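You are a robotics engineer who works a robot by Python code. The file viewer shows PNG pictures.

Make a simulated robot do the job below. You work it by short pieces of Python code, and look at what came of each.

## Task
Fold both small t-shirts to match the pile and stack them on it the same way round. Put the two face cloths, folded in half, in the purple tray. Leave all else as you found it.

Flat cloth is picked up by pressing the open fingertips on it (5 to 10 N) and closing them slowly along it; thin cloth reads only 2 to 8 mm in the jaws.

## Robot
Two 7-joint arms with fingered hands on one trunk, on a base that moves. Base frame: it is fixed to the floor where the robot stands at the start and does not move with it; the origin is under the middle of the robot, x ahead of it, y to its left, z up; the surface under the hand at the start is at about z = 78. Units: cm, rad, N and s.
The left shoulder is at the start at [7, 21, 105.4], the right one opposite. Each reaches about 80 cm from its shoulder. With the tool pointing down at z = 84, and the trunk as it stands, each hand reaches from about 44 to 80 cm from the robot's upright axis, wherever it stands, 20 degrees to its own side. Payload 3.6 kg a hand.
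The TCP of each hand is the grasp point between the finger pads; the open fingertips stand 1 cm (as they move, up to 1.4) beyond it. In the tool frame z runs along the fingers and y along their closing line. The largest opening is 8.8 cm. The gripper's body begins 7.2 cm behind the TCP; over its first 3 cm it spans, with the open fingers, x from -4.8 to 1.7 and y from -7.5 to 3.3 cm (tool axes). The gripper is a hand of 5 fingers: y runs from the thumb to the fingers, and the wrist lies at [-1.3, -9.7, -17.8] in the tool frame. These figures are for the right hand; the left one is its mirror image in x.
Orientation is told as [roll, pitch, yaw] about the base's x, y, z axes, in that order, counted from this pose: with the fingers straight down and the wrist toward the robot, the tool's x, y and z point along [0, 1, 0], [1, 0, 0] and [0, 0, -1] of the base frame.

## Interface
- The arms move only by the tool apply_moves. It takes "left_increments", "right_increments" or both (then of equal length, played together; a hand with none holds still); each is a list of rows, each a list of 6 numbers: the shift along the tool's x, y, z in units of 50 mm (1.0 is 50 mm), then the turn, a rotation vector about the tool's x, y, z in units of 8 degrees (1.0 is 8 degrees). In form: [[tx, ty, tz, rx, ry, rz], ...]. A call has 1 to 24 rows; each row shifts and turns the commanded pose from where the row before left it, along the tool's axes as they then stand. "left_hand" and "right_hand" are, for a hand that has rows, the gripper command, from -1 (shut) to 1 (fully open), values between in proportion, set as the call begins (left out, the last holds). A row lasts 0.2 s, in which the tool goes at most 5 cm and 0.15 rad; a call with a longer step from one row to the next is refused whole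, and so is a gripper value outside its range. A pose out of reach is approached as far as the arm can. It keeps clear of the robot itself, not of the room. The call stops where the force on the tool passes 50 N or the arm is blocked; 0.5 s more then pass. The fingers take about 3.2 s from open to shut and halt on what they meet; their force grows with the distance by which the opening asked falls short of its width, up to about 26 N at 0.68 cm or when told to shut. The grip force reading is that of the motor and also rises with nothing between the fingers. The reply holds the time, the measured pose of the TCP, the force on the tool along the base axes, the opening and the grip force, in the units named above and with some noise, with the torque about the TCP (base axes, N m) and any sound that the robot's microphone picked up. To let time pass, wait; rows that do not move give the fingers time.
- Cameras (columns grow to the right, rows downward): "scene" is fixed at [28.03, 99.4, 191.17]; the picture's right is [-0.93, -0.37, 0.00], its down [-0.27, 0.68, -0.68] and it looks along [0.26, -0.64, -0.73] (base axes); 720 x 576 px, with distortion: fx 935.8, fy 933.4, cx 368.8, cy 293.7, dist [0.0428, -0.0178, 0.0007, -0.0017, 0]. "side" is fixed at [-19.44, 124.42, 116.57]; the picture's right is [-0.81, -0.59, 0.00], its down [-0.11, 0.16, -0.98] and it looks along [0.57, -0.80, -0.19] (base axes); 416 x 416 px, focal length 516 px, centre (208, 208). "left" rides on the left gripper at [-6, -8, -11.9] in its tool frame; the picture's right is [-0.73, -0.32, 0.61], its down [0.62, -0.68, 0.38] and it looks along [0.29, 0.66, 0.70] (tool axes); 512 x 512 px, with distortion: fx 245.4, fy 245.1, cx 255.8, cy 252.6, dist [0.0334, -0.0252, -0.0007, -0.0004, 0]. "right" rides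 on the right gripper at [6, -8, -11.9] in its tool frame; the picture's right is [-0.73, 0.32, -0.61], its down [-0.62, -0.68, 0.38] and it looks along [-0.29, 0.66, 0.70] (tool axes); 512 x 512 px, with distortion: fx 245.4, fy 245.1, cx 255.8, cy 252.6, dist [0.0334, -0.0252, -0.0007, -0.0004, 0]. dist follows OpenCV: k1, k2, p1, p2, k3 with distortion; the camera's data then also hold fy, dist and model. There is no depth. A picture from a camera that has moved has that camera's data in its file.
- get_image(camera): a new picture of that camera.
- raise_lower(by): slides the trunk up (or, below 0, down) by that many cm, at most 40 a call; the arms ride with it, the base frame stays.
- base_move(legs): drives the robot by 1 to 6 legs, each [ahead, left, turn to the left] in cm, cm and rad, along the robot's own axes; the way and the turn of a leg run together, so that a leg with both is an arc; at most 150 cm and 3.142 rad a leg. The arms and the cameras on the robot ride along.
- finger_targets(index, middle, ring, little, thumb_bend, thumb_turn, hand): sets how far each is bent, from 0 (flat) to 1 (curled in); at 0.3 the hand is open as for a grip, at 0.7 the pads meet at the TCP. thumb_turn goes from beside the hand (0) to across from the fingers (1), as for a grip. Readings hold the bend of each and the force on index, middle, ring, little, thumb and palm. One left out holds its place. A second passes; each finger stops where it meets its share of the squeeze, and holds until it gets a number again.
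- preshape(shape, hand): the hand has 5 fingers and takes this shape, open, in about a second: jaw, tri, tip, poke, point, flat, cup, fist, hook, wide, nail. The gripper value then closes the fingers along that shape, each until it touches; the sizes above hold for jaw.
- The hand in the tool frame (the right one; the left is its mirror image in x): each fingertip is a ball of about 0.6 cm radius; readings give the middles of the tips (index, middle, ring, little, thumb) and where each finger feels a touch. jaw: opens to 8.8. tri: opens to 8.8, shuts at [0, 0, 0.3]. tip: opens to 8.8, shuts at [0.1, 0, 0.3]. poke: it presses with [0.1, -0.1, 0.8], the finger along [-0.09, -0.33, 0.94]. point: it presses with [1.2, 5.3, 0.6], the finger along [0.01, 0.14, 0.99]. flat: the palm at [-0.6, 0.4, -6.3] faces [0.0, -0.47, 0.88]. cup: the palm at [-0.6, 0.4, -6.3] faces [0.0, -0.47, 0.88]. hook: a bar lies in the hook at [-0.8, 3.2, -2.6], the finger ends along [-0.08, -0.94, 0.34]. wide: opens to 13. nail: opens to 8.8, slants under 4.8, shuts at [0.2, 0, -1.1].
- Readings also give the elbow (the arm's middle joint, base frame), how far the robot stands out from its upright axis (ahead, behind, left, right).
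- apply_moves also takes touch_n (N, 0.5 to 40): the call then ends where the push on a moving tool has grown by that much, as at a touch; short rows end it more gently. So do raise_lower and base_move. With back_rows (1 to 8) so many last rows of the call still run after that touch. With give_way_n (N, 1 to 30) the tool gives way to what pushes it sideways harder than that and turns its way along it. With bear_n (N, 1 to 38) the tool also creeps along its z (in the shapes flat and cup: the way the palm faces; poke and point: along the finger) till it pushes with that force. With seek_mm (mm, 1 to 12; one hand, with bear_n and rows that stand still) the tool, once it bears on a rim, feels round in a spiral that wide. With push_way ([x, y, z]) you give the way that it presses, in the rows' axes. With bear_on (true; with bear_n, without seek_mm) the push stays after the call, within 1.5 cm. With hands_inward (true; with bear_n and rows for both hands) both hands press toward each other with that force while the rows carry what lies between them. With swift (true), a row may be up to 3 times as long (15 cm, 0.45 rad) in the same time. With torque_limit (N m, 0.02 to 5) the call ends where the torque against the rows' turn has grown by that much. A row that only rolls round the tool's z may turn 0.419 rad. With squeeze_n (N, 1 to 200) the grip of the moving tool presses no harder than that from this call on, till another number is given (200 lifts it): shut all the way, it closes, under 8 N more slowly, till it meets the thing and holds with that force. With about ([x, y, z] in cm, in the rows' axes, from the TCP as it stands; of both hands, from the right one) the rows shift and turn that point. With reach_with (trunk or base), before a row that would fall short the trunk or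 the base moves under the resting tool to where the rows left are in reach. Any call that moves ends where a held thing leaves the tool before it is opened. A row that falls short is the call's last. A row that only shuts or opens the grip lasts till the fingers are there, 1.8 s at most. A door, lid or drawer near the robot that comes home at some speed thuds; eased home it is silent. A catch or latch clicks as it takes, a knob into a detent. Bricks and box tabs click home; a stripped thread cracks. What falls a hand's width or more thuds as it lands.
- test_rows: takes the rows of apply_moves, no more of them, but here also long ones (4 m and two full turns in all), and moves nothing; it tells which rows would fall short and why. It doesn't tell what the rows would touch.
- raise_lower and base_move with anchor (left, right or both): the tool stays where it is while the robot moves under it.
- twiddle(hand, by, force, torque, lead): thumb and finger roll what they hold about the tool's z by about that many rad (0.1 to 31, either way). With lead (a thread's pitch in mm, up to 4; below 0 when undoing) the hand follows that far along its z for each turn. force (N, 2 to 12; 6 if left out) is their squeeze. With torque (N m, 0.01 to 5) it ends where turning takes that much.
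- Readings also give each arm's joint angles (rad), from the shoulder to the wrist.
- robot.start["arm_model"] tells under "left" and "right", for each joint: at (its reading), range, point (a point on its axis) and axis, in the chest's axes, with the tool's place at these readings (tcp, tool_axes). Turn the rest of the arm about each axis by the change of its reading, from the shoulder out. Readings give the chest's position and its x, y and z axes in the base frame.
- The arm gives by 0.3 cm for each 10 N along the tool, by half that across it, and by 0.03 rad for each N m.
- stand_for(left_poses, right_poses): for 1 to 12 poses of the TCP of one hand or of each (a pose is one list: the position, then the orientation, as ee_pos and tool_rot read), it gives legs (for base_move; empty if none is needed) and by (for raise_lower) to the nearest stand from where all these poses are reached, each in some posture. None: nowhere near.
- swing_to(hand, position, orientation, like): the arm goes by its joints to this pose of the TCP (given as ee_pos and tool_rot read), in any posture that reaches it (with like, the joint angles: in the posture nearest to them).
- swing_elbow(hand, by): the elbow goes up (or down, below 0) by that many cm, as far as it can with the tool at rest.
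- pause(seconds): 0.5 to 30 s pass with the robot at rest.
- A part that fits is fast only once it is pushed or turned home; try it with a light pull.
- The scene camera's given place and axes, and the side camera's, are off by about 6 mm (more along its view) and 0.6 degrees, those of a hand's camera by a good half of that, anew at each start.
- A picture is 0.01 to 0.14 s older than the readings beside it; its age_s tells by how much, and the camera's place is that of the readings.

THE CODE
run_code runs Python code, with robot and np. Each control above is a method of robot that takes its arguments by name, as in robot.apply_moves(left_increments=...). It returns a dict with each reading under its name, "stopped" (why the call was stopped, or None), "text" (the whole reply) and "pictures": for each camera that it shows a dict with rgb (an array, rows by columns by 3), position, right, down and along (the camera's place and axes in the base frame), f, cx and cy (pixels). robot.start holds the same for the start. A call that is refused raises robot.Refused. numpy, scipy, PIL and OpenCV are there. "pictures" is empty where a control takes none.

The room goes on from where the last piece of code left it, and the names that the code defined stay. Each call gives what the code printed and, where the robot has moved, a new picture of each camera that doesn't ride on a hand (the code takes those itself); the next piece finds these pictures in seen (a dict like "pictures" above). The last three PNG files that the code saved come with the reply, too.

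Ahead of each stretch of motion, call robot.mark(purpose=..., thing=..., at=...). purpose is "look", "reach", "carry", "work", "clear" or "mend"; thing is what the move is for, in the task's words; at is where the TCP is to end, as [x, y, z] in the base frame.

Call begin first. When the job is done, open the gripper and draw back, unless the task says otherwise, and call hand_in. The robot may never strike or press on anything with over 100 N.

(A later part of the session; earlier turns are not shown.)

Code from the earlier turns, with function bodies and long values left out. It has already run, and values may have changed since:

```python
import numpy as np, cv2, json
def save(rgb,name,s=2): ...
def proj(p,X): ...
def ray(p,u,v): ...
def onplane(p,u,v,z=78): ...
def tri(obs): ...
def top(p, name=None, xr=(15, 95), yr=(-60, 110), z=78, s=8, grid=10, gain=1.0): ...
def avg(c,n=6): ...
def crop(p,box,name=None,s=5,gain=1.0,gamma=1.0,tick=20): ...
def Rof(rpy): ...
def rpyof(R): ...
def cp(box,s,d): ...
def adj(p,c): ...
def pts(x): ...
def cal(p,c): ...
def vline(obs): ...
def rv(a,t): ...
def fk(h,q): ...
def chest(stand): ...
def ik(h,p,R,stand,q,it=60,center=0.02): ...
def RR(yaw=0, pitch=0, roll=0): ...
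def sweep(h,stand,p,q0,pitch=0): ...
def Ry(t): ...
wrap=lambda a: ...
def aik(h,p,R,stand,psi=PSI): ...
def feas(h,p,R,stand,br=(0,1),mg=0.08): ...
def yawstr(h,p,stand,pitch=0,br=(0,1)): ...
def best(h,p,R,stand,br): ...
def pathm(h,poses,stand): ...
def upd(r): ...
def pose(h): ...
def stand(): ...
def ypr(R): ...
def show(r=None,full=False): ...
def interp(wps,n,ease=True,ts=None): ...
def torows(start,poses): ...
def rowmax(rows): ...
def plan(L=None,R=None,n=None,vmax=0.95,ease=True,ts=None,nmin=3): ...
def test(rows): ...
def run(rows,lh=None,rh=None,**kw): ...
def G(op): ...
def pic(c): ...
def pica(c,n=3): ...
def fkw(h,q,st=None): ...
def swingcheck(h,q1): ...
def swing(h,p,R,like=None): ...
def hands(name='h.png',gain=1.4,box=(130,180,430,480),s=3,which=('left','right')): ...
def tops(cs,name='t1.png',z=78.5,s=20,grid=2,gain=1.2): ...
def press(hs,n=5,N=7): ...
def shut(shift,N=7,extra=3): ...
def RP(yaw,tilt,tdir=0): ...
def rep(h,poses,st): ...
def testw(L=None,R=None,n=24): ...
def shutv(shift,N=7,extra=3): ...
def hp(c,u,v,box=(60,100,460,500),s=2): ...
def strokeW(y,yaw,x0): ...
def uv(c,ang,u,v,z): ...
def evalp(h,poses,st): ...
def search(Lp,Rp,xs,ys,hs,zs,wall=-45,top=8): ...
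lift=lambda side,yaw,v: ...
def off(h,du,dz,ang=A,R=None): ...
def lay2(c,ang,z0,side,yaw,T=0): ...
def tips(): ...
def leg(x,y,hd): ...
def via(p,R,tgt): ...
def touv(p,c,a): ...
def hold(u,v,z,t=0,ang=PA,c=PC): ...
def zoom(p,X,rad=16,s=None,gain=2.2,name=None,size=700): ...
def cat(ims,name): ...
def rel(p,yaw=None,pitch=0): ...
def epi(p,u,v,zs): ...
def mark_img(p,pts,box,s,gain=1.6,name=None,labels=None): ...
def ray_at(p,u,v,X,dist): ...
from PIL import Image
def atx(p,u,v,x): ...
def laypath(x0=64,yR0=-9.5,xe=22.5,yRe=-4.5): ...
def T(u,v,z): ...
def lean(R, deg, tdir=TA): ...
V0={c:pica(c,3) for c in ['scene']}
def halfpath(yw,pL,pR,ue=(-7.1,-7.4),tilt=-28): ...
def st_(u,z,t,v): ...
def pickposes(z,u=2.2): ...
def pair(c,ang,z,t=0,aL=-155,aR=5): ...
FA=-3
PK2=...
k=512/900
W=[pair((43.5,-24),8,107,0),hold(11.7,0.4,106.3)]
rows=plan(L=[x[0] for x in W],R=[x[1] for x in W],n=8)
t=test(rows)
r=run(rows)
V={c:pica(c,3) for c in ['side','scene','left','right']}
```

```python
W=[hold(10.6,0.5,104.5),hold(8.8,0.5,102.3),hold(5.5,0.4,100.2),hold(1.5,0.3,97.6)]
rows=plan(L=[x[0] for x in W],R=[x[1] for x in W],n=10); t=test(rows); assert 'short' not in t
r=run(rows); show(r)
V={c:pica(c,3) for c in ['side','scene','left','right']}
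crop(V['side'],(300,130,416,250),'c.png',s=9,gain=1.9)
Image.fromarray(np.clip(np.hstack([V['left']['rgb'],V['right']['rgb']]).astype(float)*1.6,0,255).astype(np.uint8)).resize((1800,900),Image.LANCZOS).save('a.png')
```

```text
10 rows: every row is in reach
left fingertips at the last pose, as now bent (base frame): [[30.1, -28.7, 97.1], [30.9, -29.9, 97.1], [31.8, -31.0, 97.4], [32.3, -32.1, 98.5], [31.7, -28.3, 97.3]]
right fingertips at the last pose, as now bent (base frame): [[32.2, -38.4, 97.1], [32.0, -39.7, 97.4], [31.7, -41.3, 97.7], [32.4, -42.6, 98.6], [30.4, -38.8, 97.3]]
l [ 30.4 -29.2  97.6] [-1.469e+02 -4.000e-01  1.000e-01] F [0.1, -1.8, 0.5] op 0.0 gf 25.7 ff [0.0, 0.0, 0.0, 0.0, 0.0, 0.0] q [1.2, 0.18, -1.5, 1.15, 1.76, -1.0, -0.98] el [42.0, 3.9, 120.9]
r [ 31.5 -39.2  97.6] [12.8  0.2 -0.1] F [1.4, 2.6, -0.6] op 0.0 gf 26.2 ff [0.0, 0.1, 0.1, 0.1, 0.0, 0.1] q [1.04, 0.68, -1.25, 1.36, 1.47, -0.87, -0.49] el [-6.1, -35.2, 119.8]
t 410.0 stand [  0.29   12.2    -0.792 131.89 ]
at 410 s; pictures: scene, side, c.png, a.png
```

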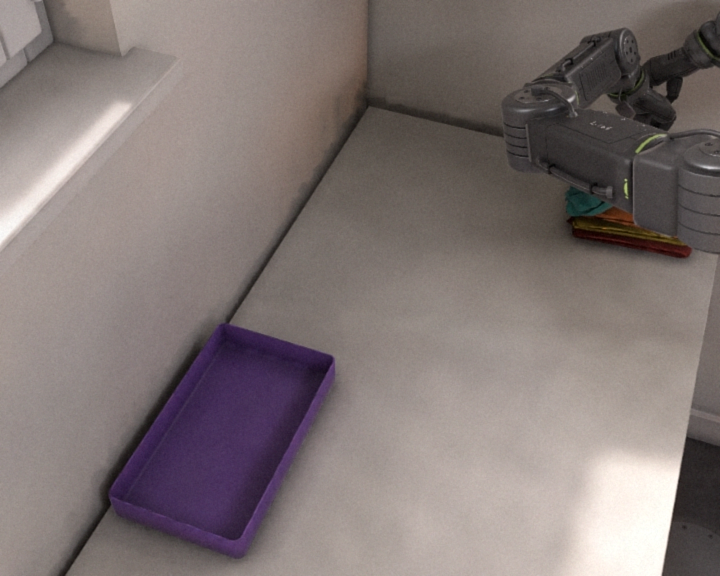

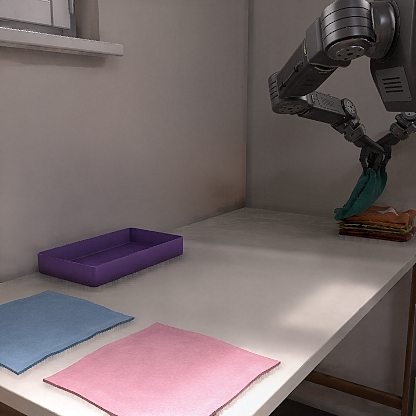

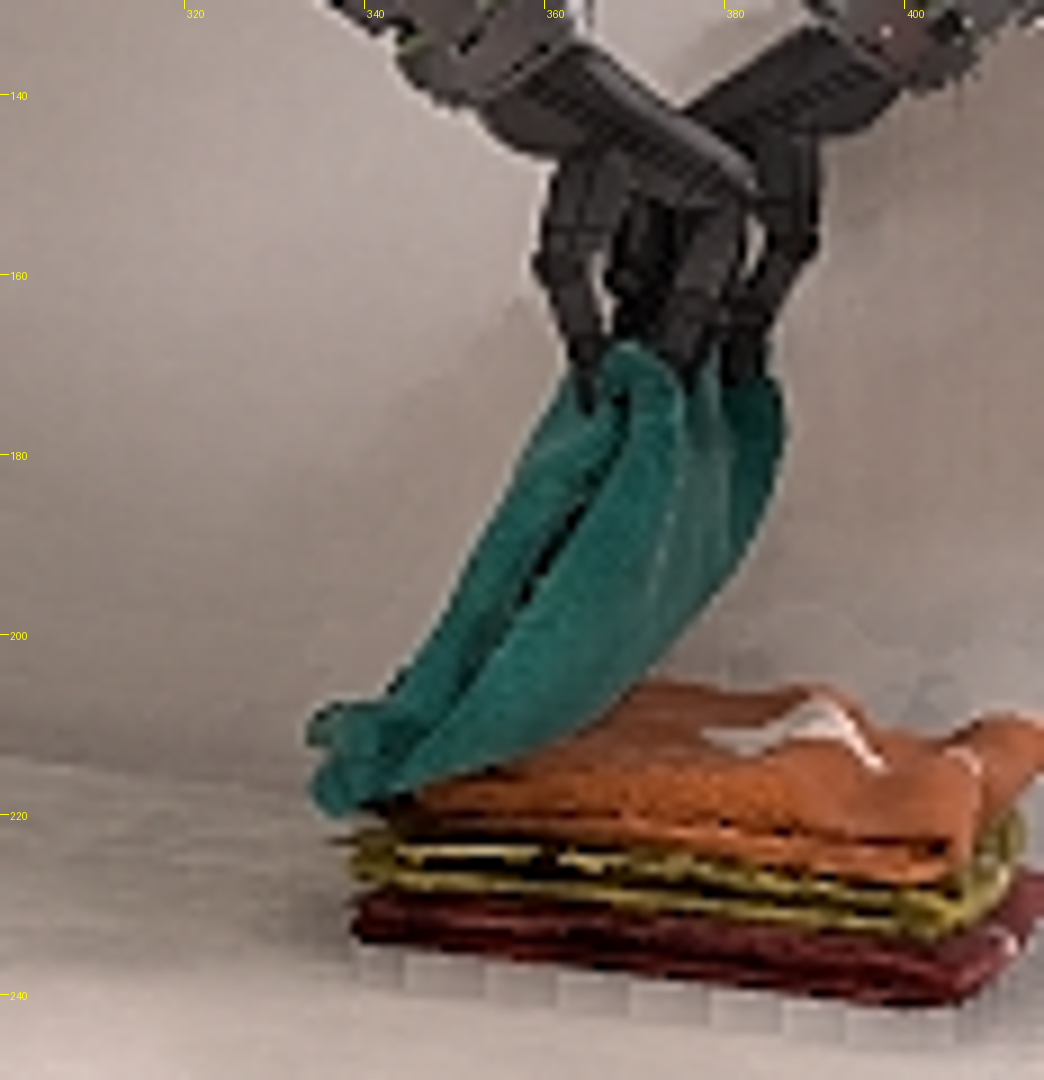

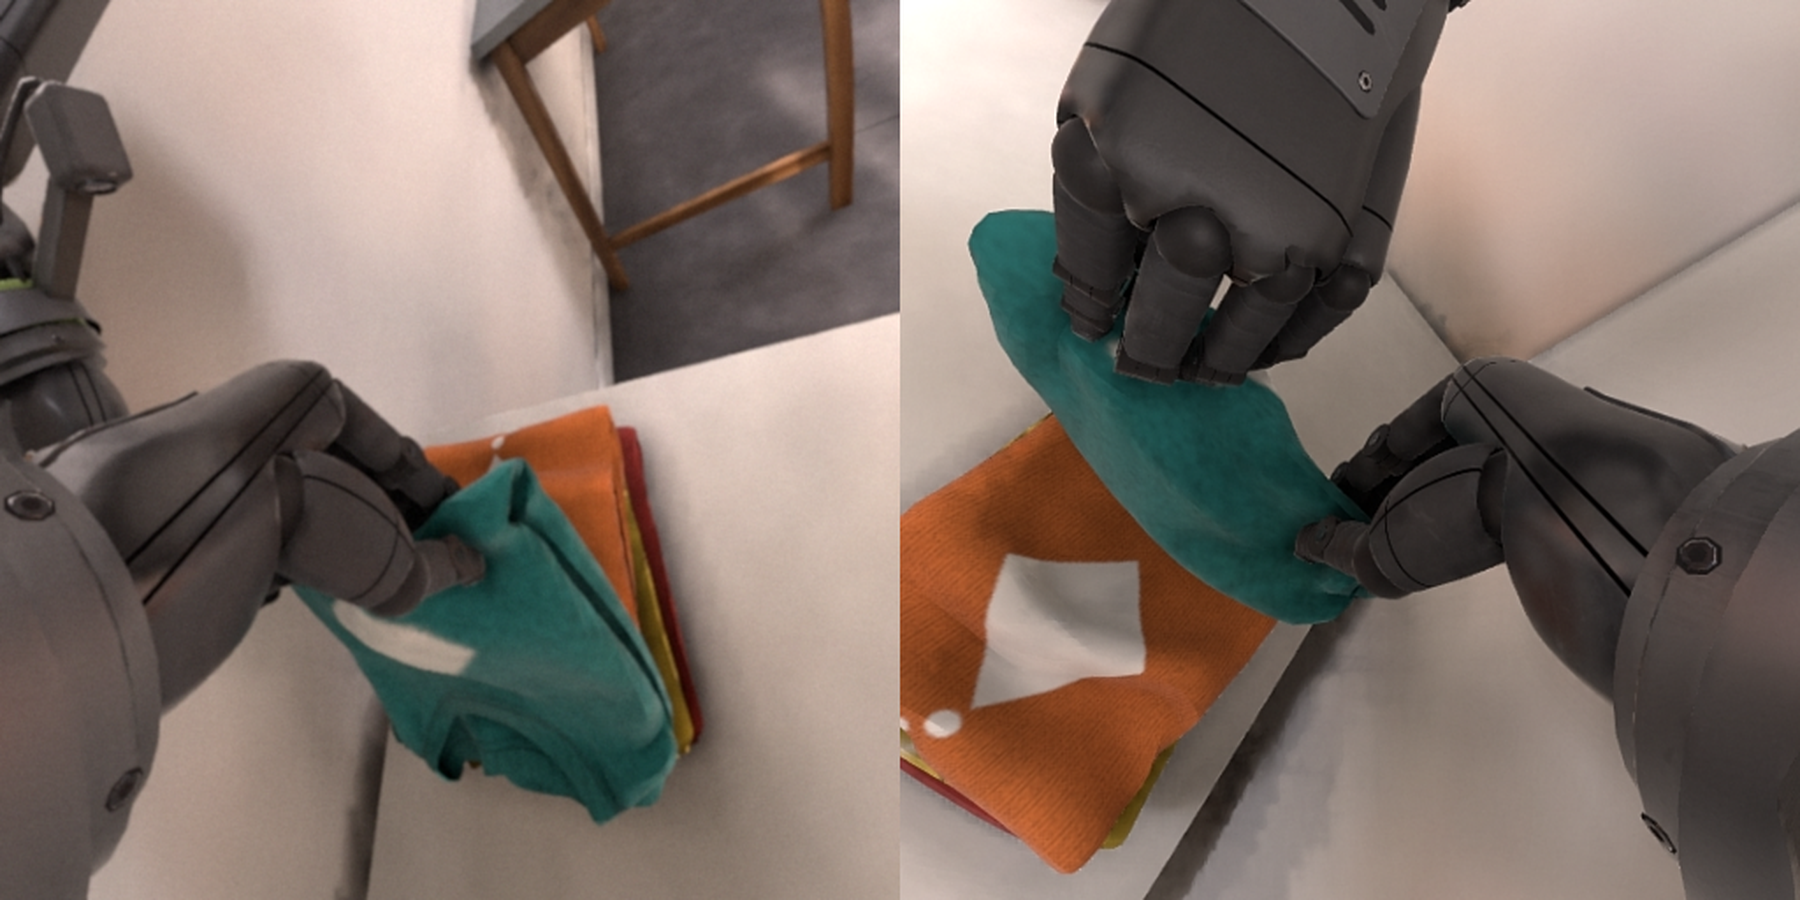

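```python
W=[hold(-2.9,0.2,94.4),hold(-6.4,0.1,90.4,3),hold(-8.6,0.0,86.2,8)]
rows=plan(L=[x[0] for x in W],R=[x[1] for x in W],n=9); t=test(rows); assert 'short' not in t
r=run(rows); show(r)
V={c:pica(c,3) for c in ['side','scene','left','right']}
crop(V['side'],(300,150,416,250),'c.png',s=9,gain=1.9)
Image.fromarray(np.clip(np.hstack([V['left']['rgb'],V['right']['rgb']]).astype(float)*1.6,0,255).astype(np.uint8)).resize((1800,900),Image.LANCZOS).save('a.png')
```

```text
9 rows: every row is in reach
left fingertips at the last pose, as now bent (base frame): [[20.1, -30.3, 85.8], [21.0, -31.6, 85.7], [21.8, -32.7, 86.1], [22.2, -33.8, 87.3], [21.7, -30.0, 86.1]]
right fingertips at the last pose, as now bent (base frame): [[22.3, -40.1, 85.8], [22.2, -41.4, 86.1], [21.8, -43.0, 86.3], [22.3, -44.3, 87.3], [20.5, -40.5, 85.8]]
l [ 20.4 -30.9  86.1] [-146.8   -7.     3.2] F [-0.2, -2.0, 0.7] op 0.0 gf 25.7 ff [0.0, 0.0, 0.0, 0.1, 0.0, 0.1] q [1.01, -0.12, -1.64, 0.91, 1.49, -0.82, -0.87] el [33.19, -0.2, 115.7]
r [ 21.4 -40.9  86.2] [13.2  8.  -0.7] F [2.2, 2.6, 1.7] op 0.0 gf 26.0 ff [0.1, 0.1, 0.1, 0.1, 0.0, 0.0] q [0.68, 0.83, -1.13, 1.29, 1.81, -0.61, -1.09] el [-14.0, -32.6, 115.0]
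t 412.9 stand [  0.18   12.22   -0.792 131.84 ]
at 415 s; pictures: scene, side, c.png, a.png
```

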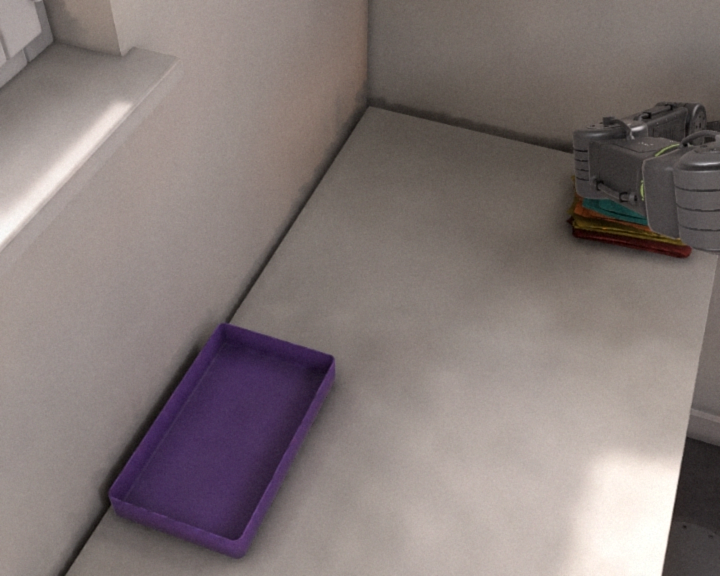

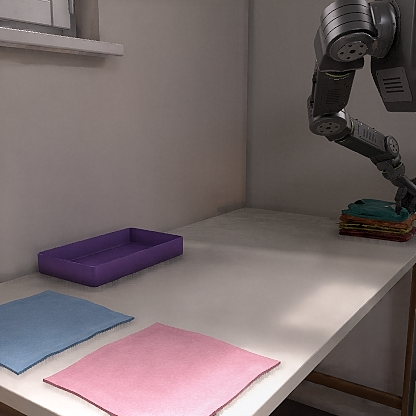

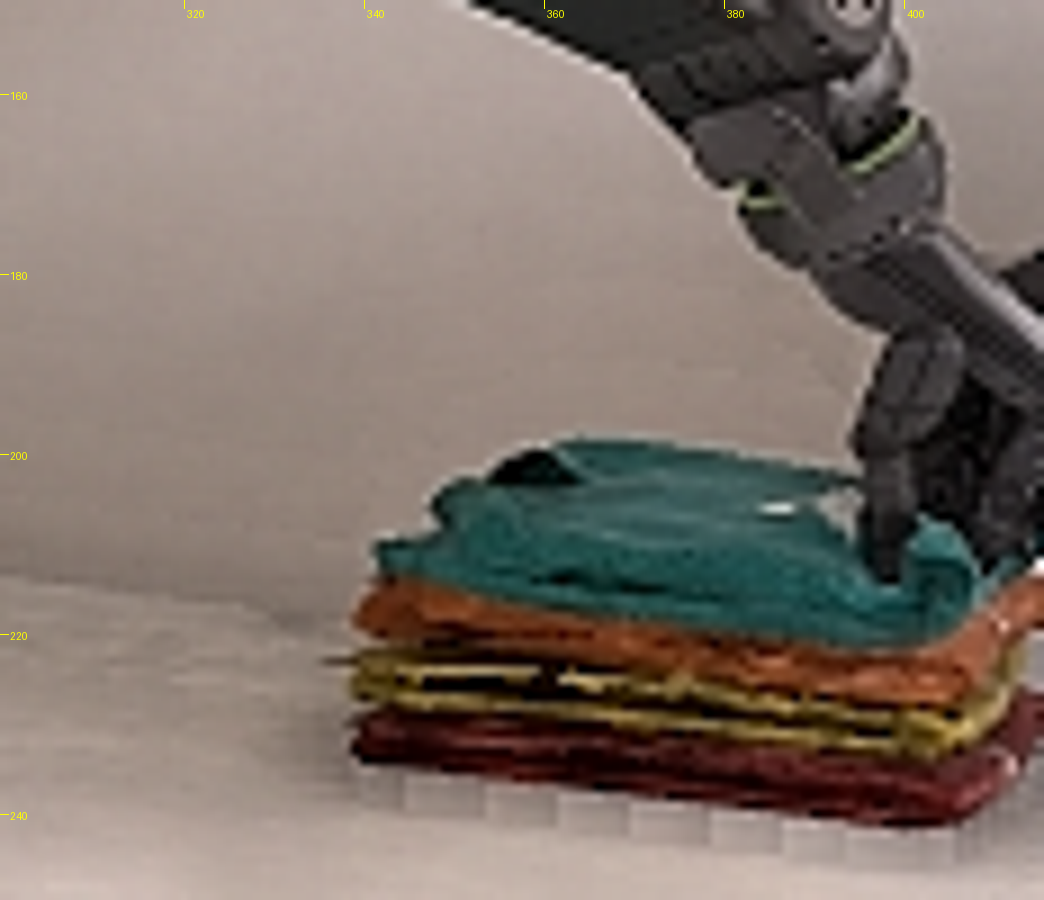

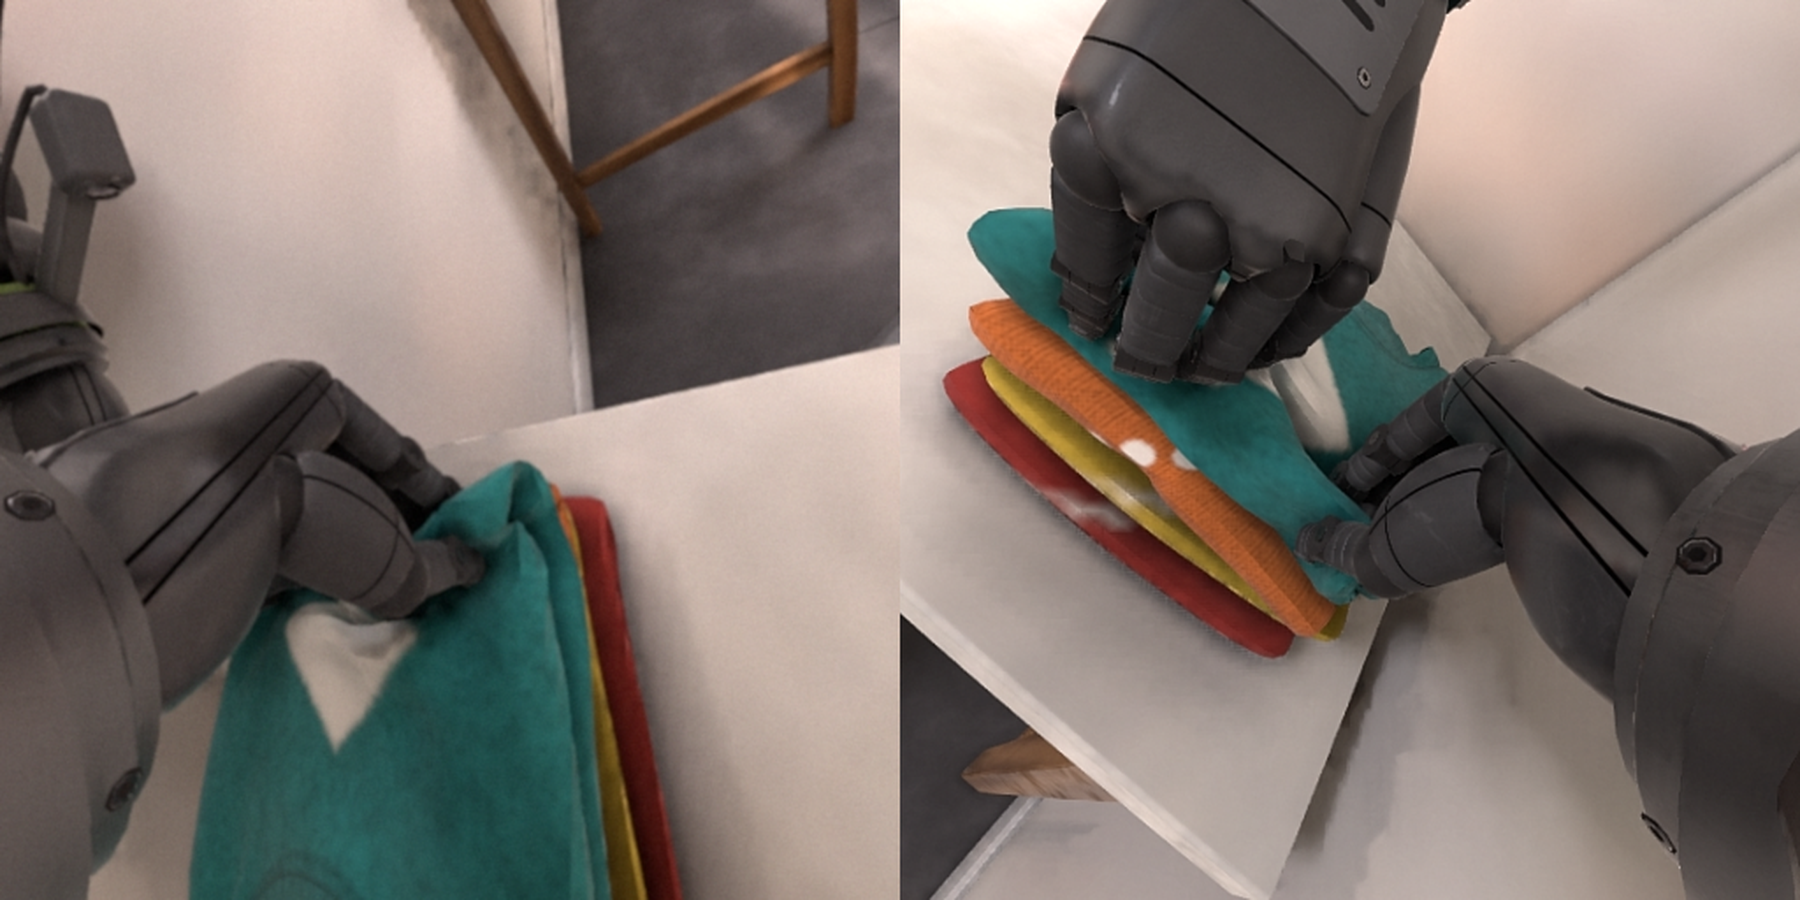

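```python
robot.mark(purpose='clear',thing='folded teal t-shirt on the pile',at=[24,-33,97])
W=[hold(-8.6,0.0,86.3,8),hold(-8.5,0.0,86.7,8),hold(-8.3,0.2,90,5),hold(-6,2,97,0)]
rows=plan(L=[x[0] for x in W],R=[x[1] for x in W],n=13,ts=[0,0.3,0.5,0.72,1]); t=test(rows); assert 'short' not in t
r=run(rows,lh=G(4.4),rh=G(4.4)); show(r)
V={c:pica(c,3) for c in ['side','scene','left','right']}
crop(V['side'],(300,150,416,250),'c.png',s=9,gain=1.9)
Image.fromarray(np.clip(np.hstack([V['left']['rgb'],V['right']['rgb']]).astype(float)*1.6,0,255).astype(np.uint8)).resize((1800,900),Image.LANCZOS).save('a.png')
tops([('left',(14,44),(-48,-22)),('right',(14,44),(-48,-22))],z=86,s=30,grid=2,gain=1.6)
```

```text
13 rows: every row is in reach
left fingertips at the last pose, as now bent (base frame): [[22.4, -27.9, 96.6], [23.2, -29.2, 96.6], [24.1, -30.3, 96.9], [24.6, -31.4, 98.0], [24.0, -27.6, 96.8]]
right fingertips at the last pose, as now bent (base frame): [[24.6, -37.7, 96.6], [24.6, -39.1, 96.9], [24.2, -40.7, 97.2], [24.9, -42.0, 98.1], [22.9, -38.2, 96.8]]
l [ 22.7 -28.3  96.9] [-146.9   -0.2    0.4] F [0.5, 0.1, 0.0] op 4.42 gf 0.1 ff [0.0, 0.0, 0.0, 0.1, 0.0, 0.0] q [1.14, 0.15, -1.53, 1.35, 1.57, -0.93, -0.72] el [40.9, 3.7, 119.3]
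r [ 24.1 -38.5  97. ] [12.8  0.1  0.1] F [-0.5, 0.3, -0.7] op 4.42 gf 0.0 ff [0.0, 0.0, 0.0, 0.1, 0.0, 0.1] q [0.96, 0.91, -1.25, 1.61, 1.48, -0.81, -0.47] el [-13.4, -35.6, 120.6]
t 420.0 stand [  0.23   12.22   -0.792 131.88 ]
at 420 s; pictures: scene, side, c.png, a.png, t1.png
```

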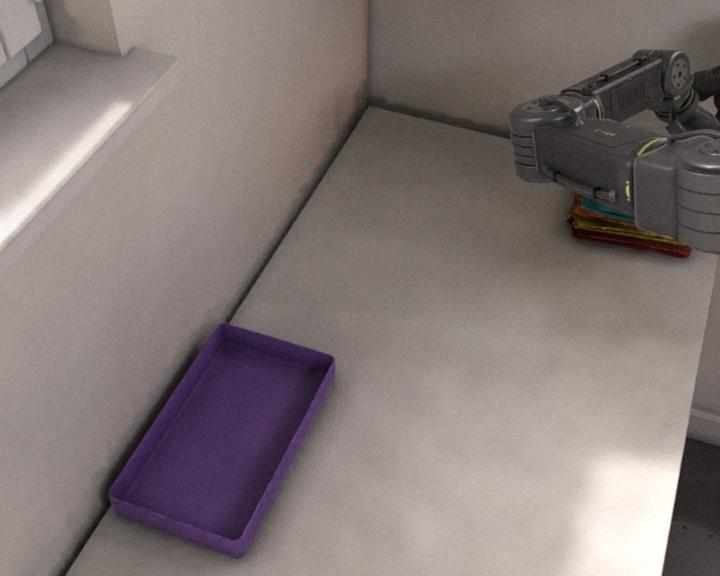

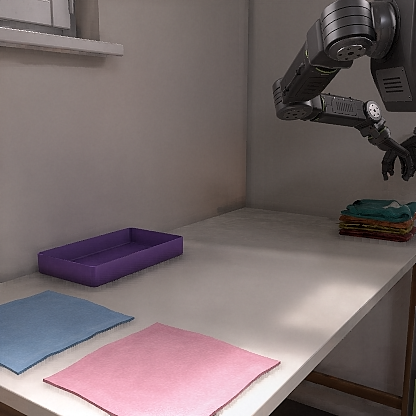

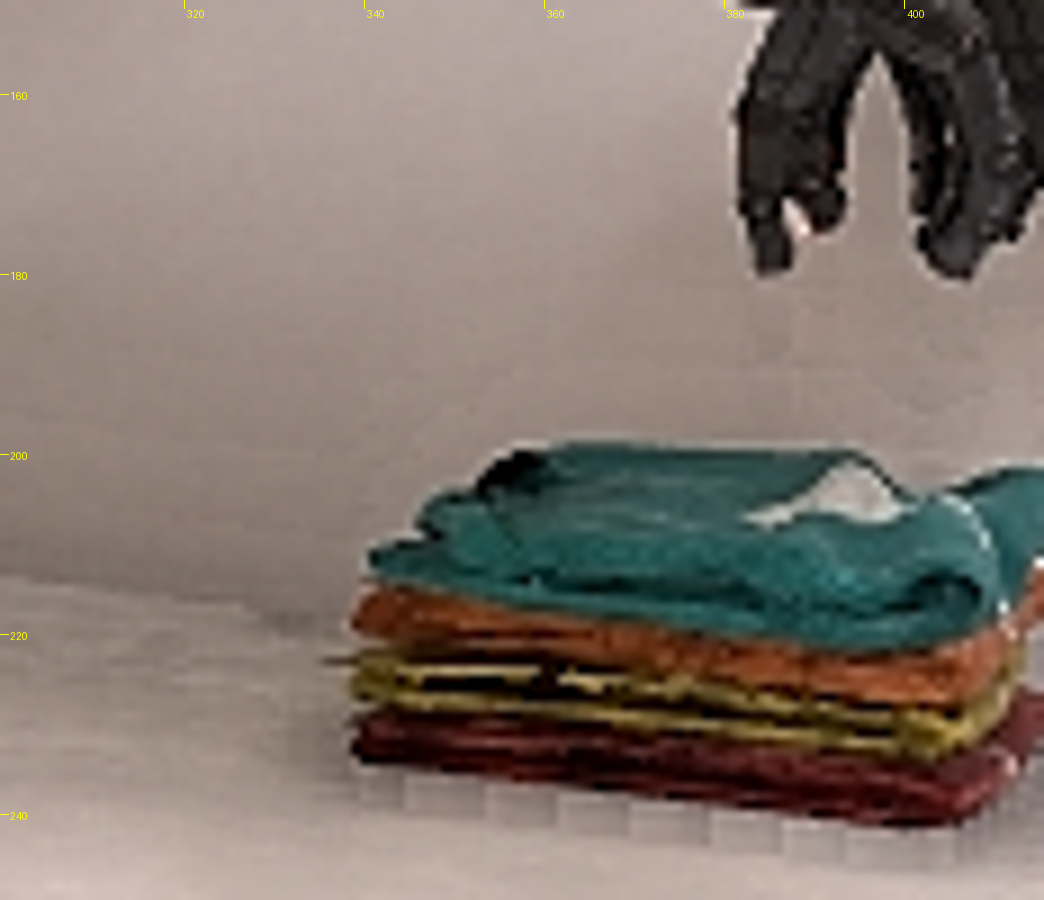

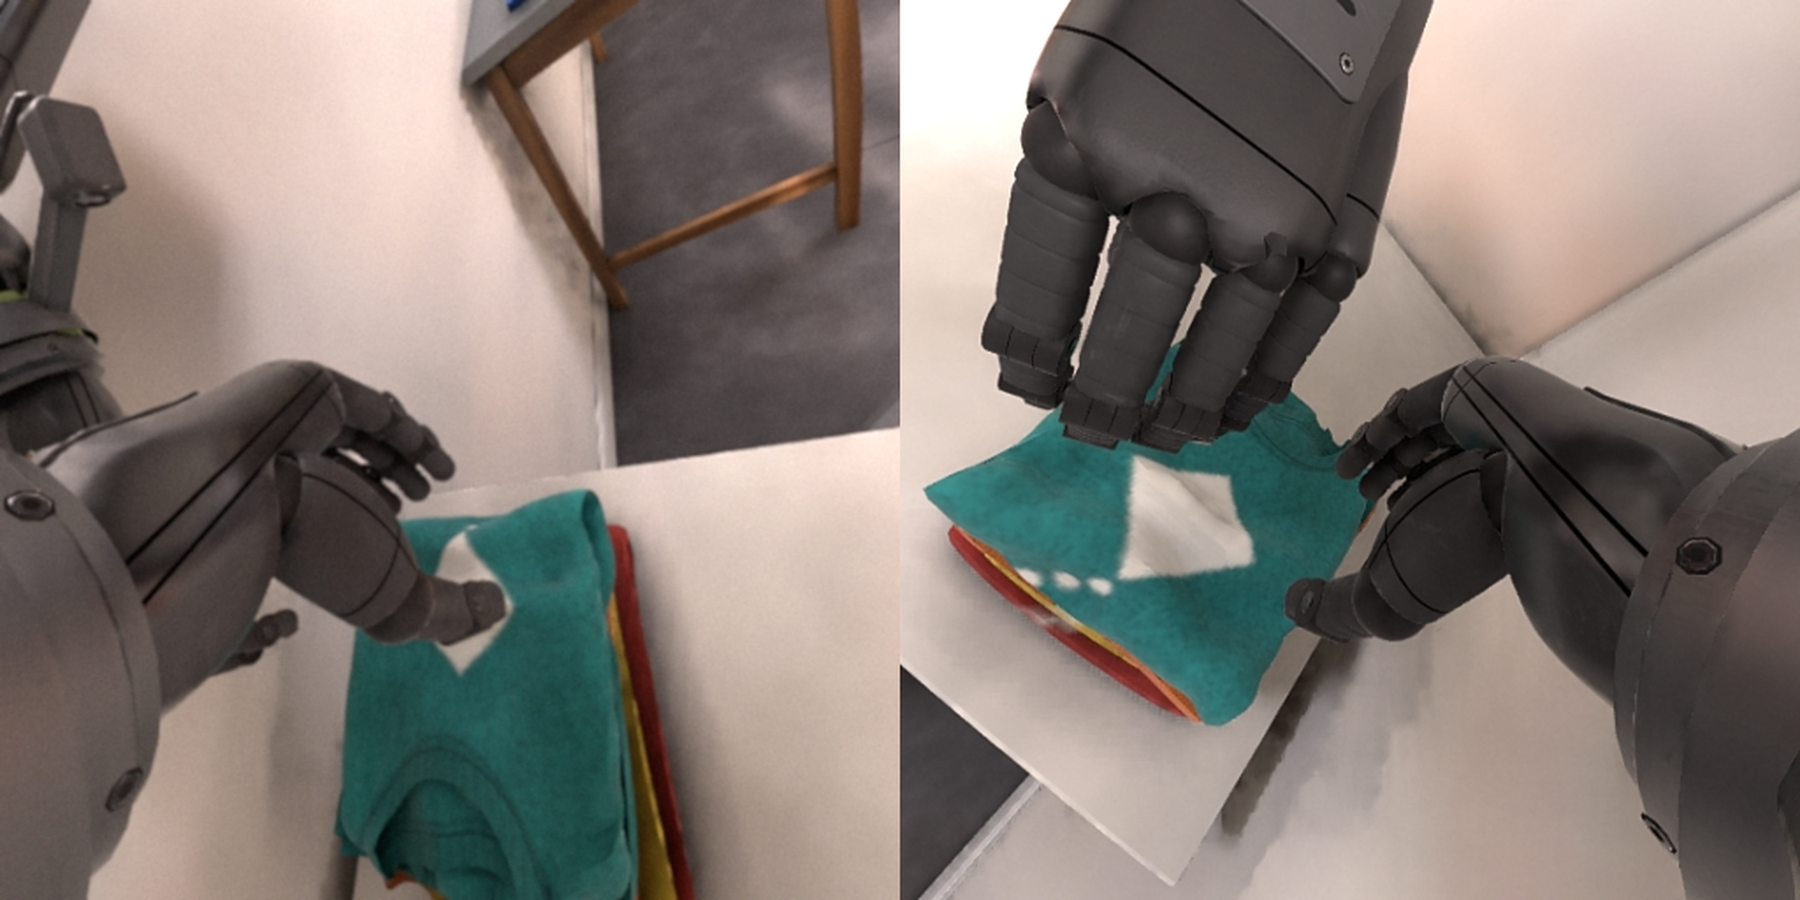

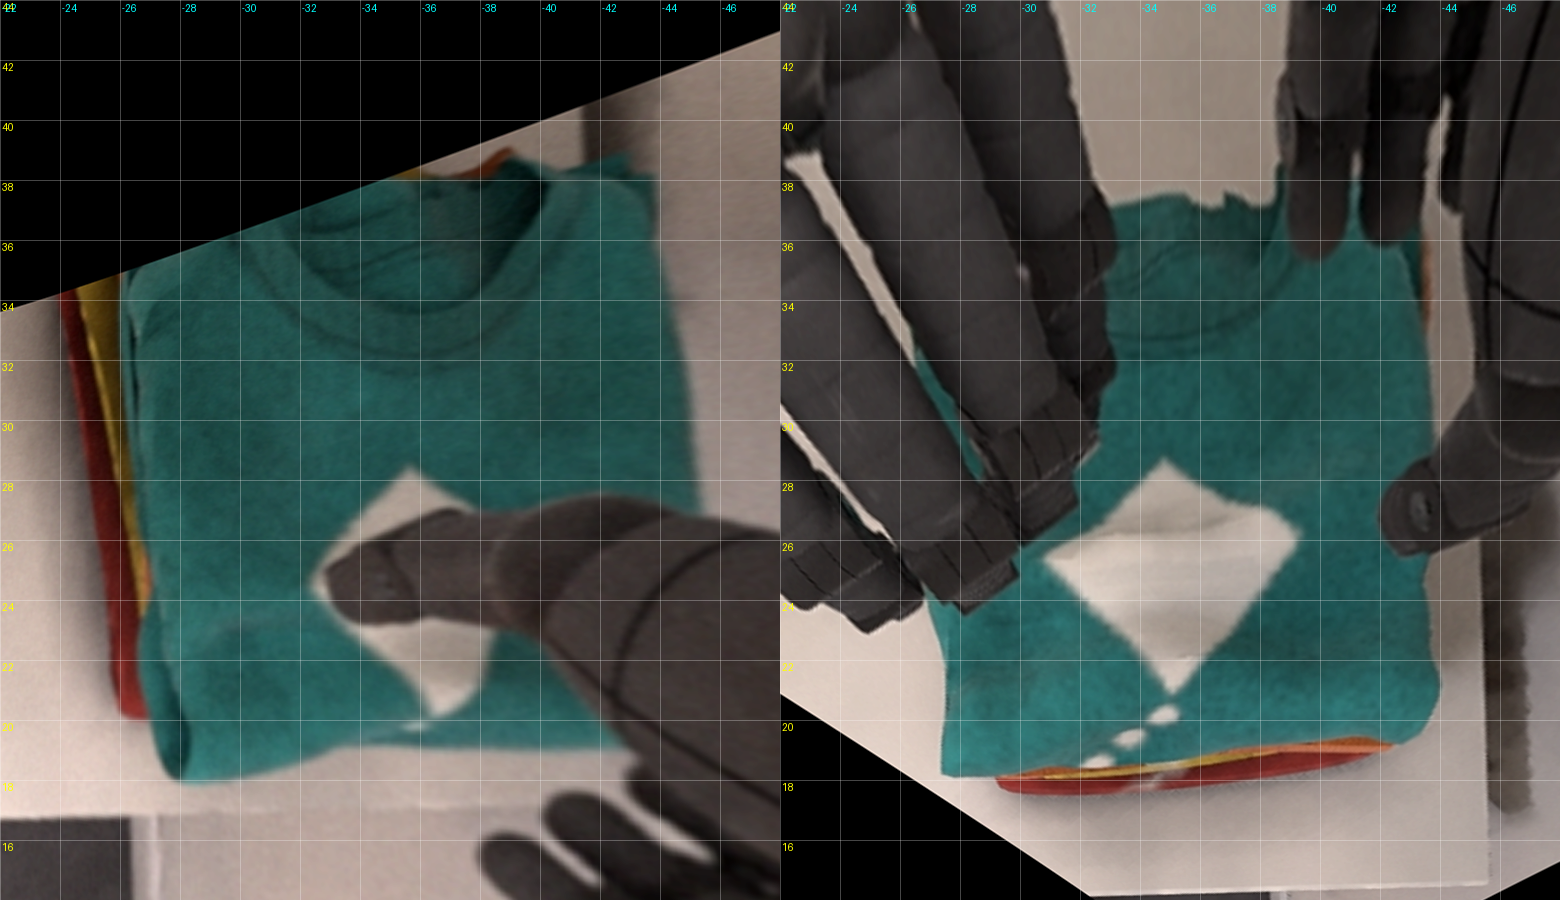

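```python
print(atx(V['side'],394,199.5,26),atx(V['side'],365,198.5,35), tri([(V['side'],394,201),(V['right'],(1200-900)*512/900,495*512/900)]))
robot.mark(purpose='work',thing='teal t-shirt on the pile: smooth the top',at=[35,-34.5,87.6])
W=[hold(-7.2,0.3,91),hold(-6.8,-0.3,87.7),hold(-2,-0.3,87.4),hold(2.5,-0.3,87.5),hold(4.5,0,89.5),hold(5.5,4,96)]
rows=plan(L=[x[0] for x in W],R=[x[1] for x in W],n=16,ts=[0,0.16,0.3,0.5,0.7,0.82,1]); t=test(rows); assert 'short' not in t
r=run(rows,lh=G(3.0),rh=G(3.0)); show(r)
V={c:pica(c,3) for c in ['side','scene','left','right']}
crop(V['side'],(300,150,416,250),'c.png',s=9,gain=1.9)
Image.fromarray(np.clip(np.hstack([V['left']['rgb'],V['right']['rgb']]).astype(float)*1.6,0,255).astype(np.uint8)).resize((1800,900),Image.LANCZOS).save('a.png')
tops([('left',(14,44),(-48,-22)),('right',(14,44),(-48,-22))],z=86,s=30,grid=2,gain=1.6)
```

```text
[ 26.         -39.13083217  88.41323369] [ 35.         -38.61600354  87.90813558] (array([ 24.90208652, -34.59887941,  88.8226097 ]), [0.21494275399619722, 0.21494275399621335])
16 rows: every row is in reach
left fingertips at the last pose, as now bent (base frame): [[31.2, -26.1, 95.7], [32.0, -27.3, 95.7], [32.7, -28.4, 96.0], [33.3, -29.6, 97.0], [36.3, -23.4, 95.8]]
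right fingertips at the last pose, as now bent (base frame): [[37.5, -33.9, 95.7], [37.8, -35.2, 95.7], [38.1, -36.6, 96.0], [38.6, -37.8, 97.0], [32.0, -35.6, 95.8]]
l [ 33.8 -25.   96. ] [-1.473e+02  1.000e-01 -1.000e-01] F [0.4, 0.5, 0.1] op 2.99 gf 0.1 ff [0.1, 0.1, 0.0, 0.0, 0.0, 0.1] q [1.11, 0.33, -1.42, 1.27, 1.7, -1.05, -1.04] el [44.1, 8.3, 118.9]
r [ 35. -35.  96.] [12.9 -0.3 -0.1] F [-0.2, 0.6, -1.1] op 2.72 gf 0.0 ff [0.0, 0.1, 0.0, 0.1, 0.0, 0.1] q [1.06, 0.57, -1.32, 1.35, 1.37, -0.82, -0.36] el [-3.0, -34.3, 119.0]
t 423.8 stand [  0.32   12.24   -0.792 131.82 ]
at 424 s; pictures: scene, side, c.png, a.png, t1.png
```

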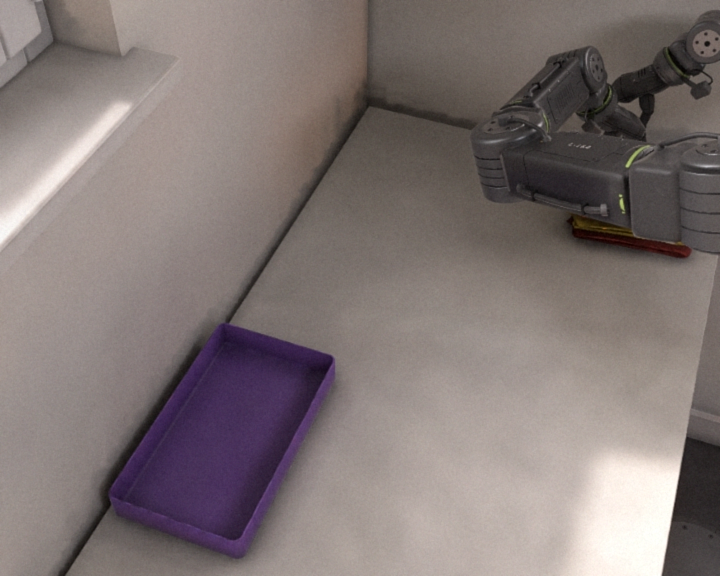

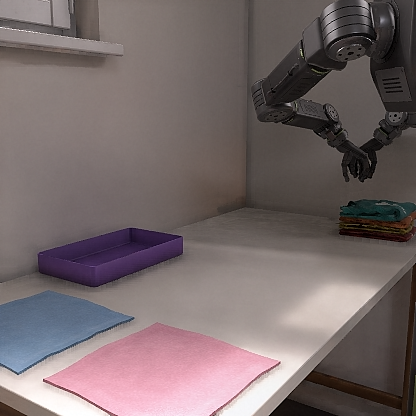

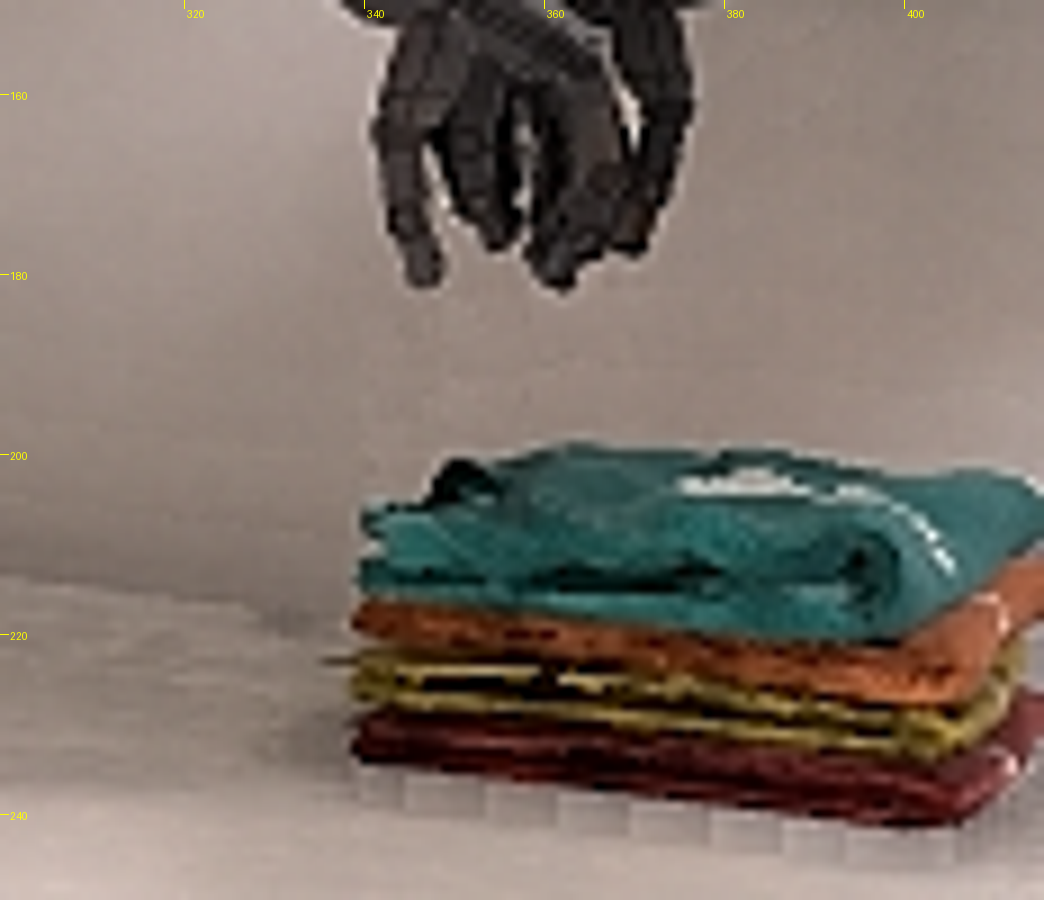

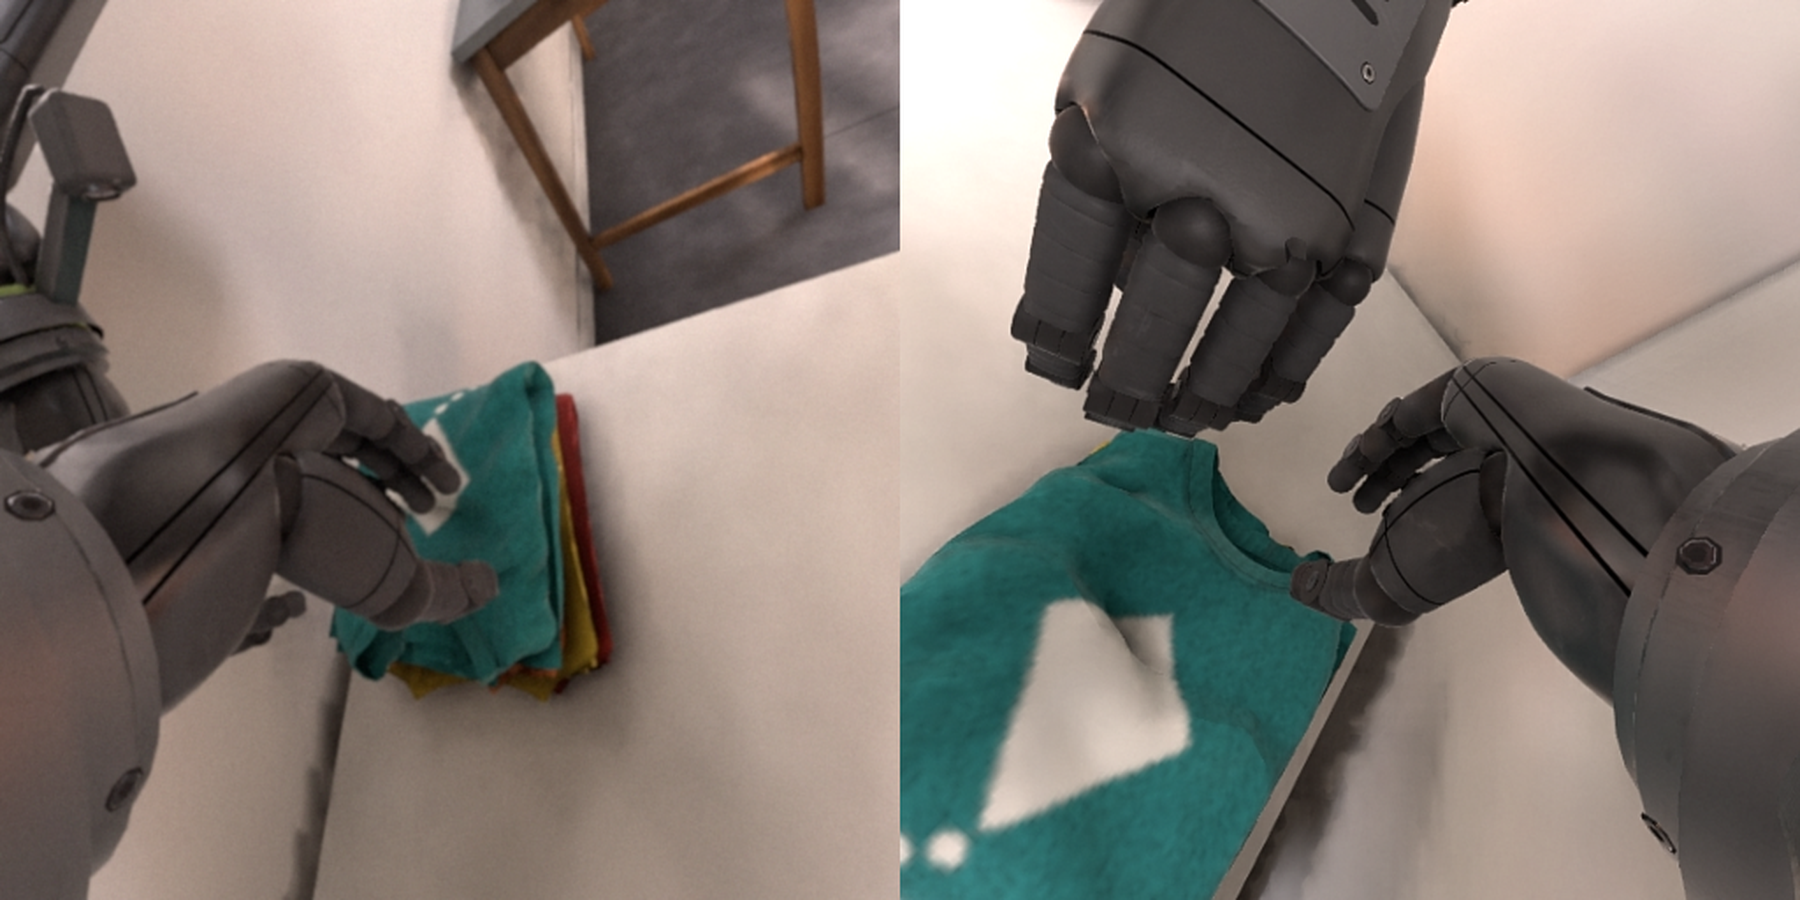

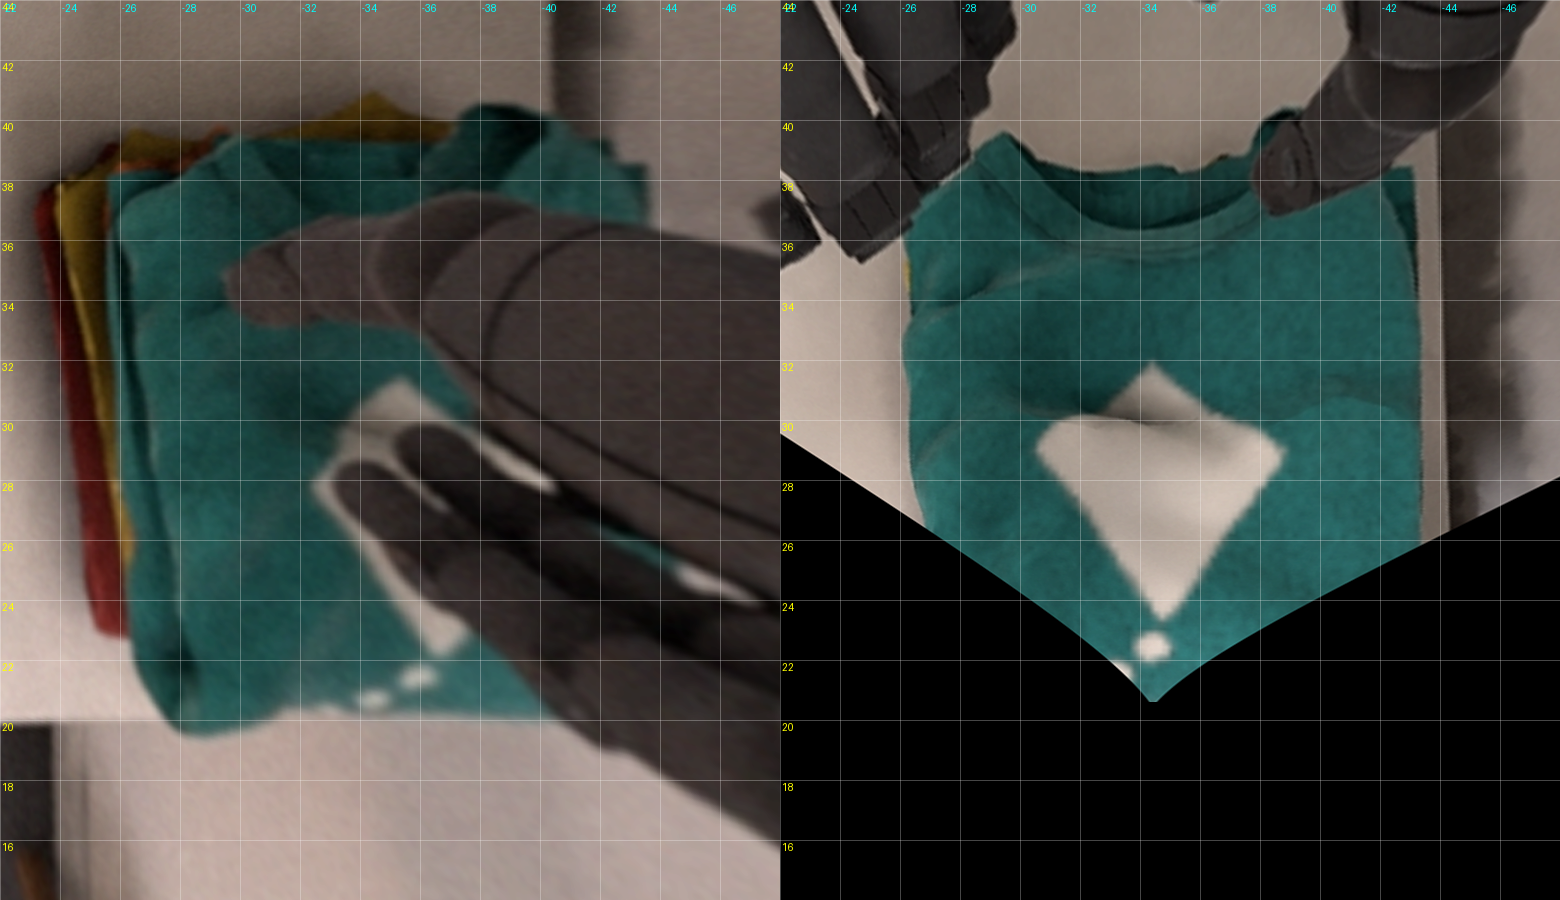

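```python
robot.mark(purpose='mend',thing='teal t-shirt on the pile: flatten the fold end',at=[20.5,-35.8,86.6])
W=[hold(0,0.5,92),hold(-2.3,0,87.8),hold(-5.5,0,87.3),hold(-8.6,0,86.6),hold(-8.8,0.2,89),hold(-6,3,96)]
rows=plan(L=[x[0] for x in W],R=[x[1] for x in W],n=16,ts=[0,0.16,0.32,0.5,0.68,0.8,1]); t=test(rows); assert 'short' not in t
r=run(rows); show(r)
V={c:pica(c,3) for c in ['side','scene','left','right']}
crop(V['side'],(300,150,416,250),'c.png',s=9,gain=1.9)
Image.fromarray(np.clip(np.hstack([V['left']['rgb'],V['right']['rgb']]).astype(float)*1.6,0,255).astype(np.uint8)).resize((1800,900),Image.LANCZOS).save('a.png')
tops([('left',(14,44),(-48,-22)),('right',(14,44),(-48,-22))],z=86,s=30,grid=2,gain=1.6)
```

```text
16 rows: every row is in reach
left fingertips at the last pose, as now bent (base frame): [[20.6, -28.3, 95.7], [21.4, -29.6, 95.7], [22.1, -30.6, 96.0], [22.7, -31.8, 97.0], [24.5, -26.4, 95.7]]
right fingertips at the last pose, as now bent (base frame): [[25.5, -36.7, 95.6], [25.9, -38.0, 95.7], [26.3, -39.4, 96.0], [26.7, -40.6, 97.0], [21.5, -38.1, 95.7]]
l [ 22.6 -27.5  96. ] [-1.468e+02 -0.000e+00 -1.000e-01] F [0.2, 0.2, -0.2] op 2.99 gf 0.1 ff [0.0, 0.0, 0.0, 0.0, 0.1, 0.0] q [1.13, 0.17, -1.54, 1.37, 1.56, -0.92, -0.72] el [41.1, 4.2, 118.8]
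r [ 23.6 -37.7  96. ] [13.2  0.1 -0.1] F [-0.2, 1.0, -1.0] op 2.72 gf 0.1 ff [0.0, 0.1, 0.0, 0.2, 0.1, 0.0] q [0.95, 0.92, -1.28, 1.64, 1.46, -0.78, -0.45] el [-13.8, -35.5, 120.3]
t 427.6 stand [  0.22   12.21   -0.792 131.79 ]
at 428 s; pictures: scene, side, c.png, a.png, t1.png
```

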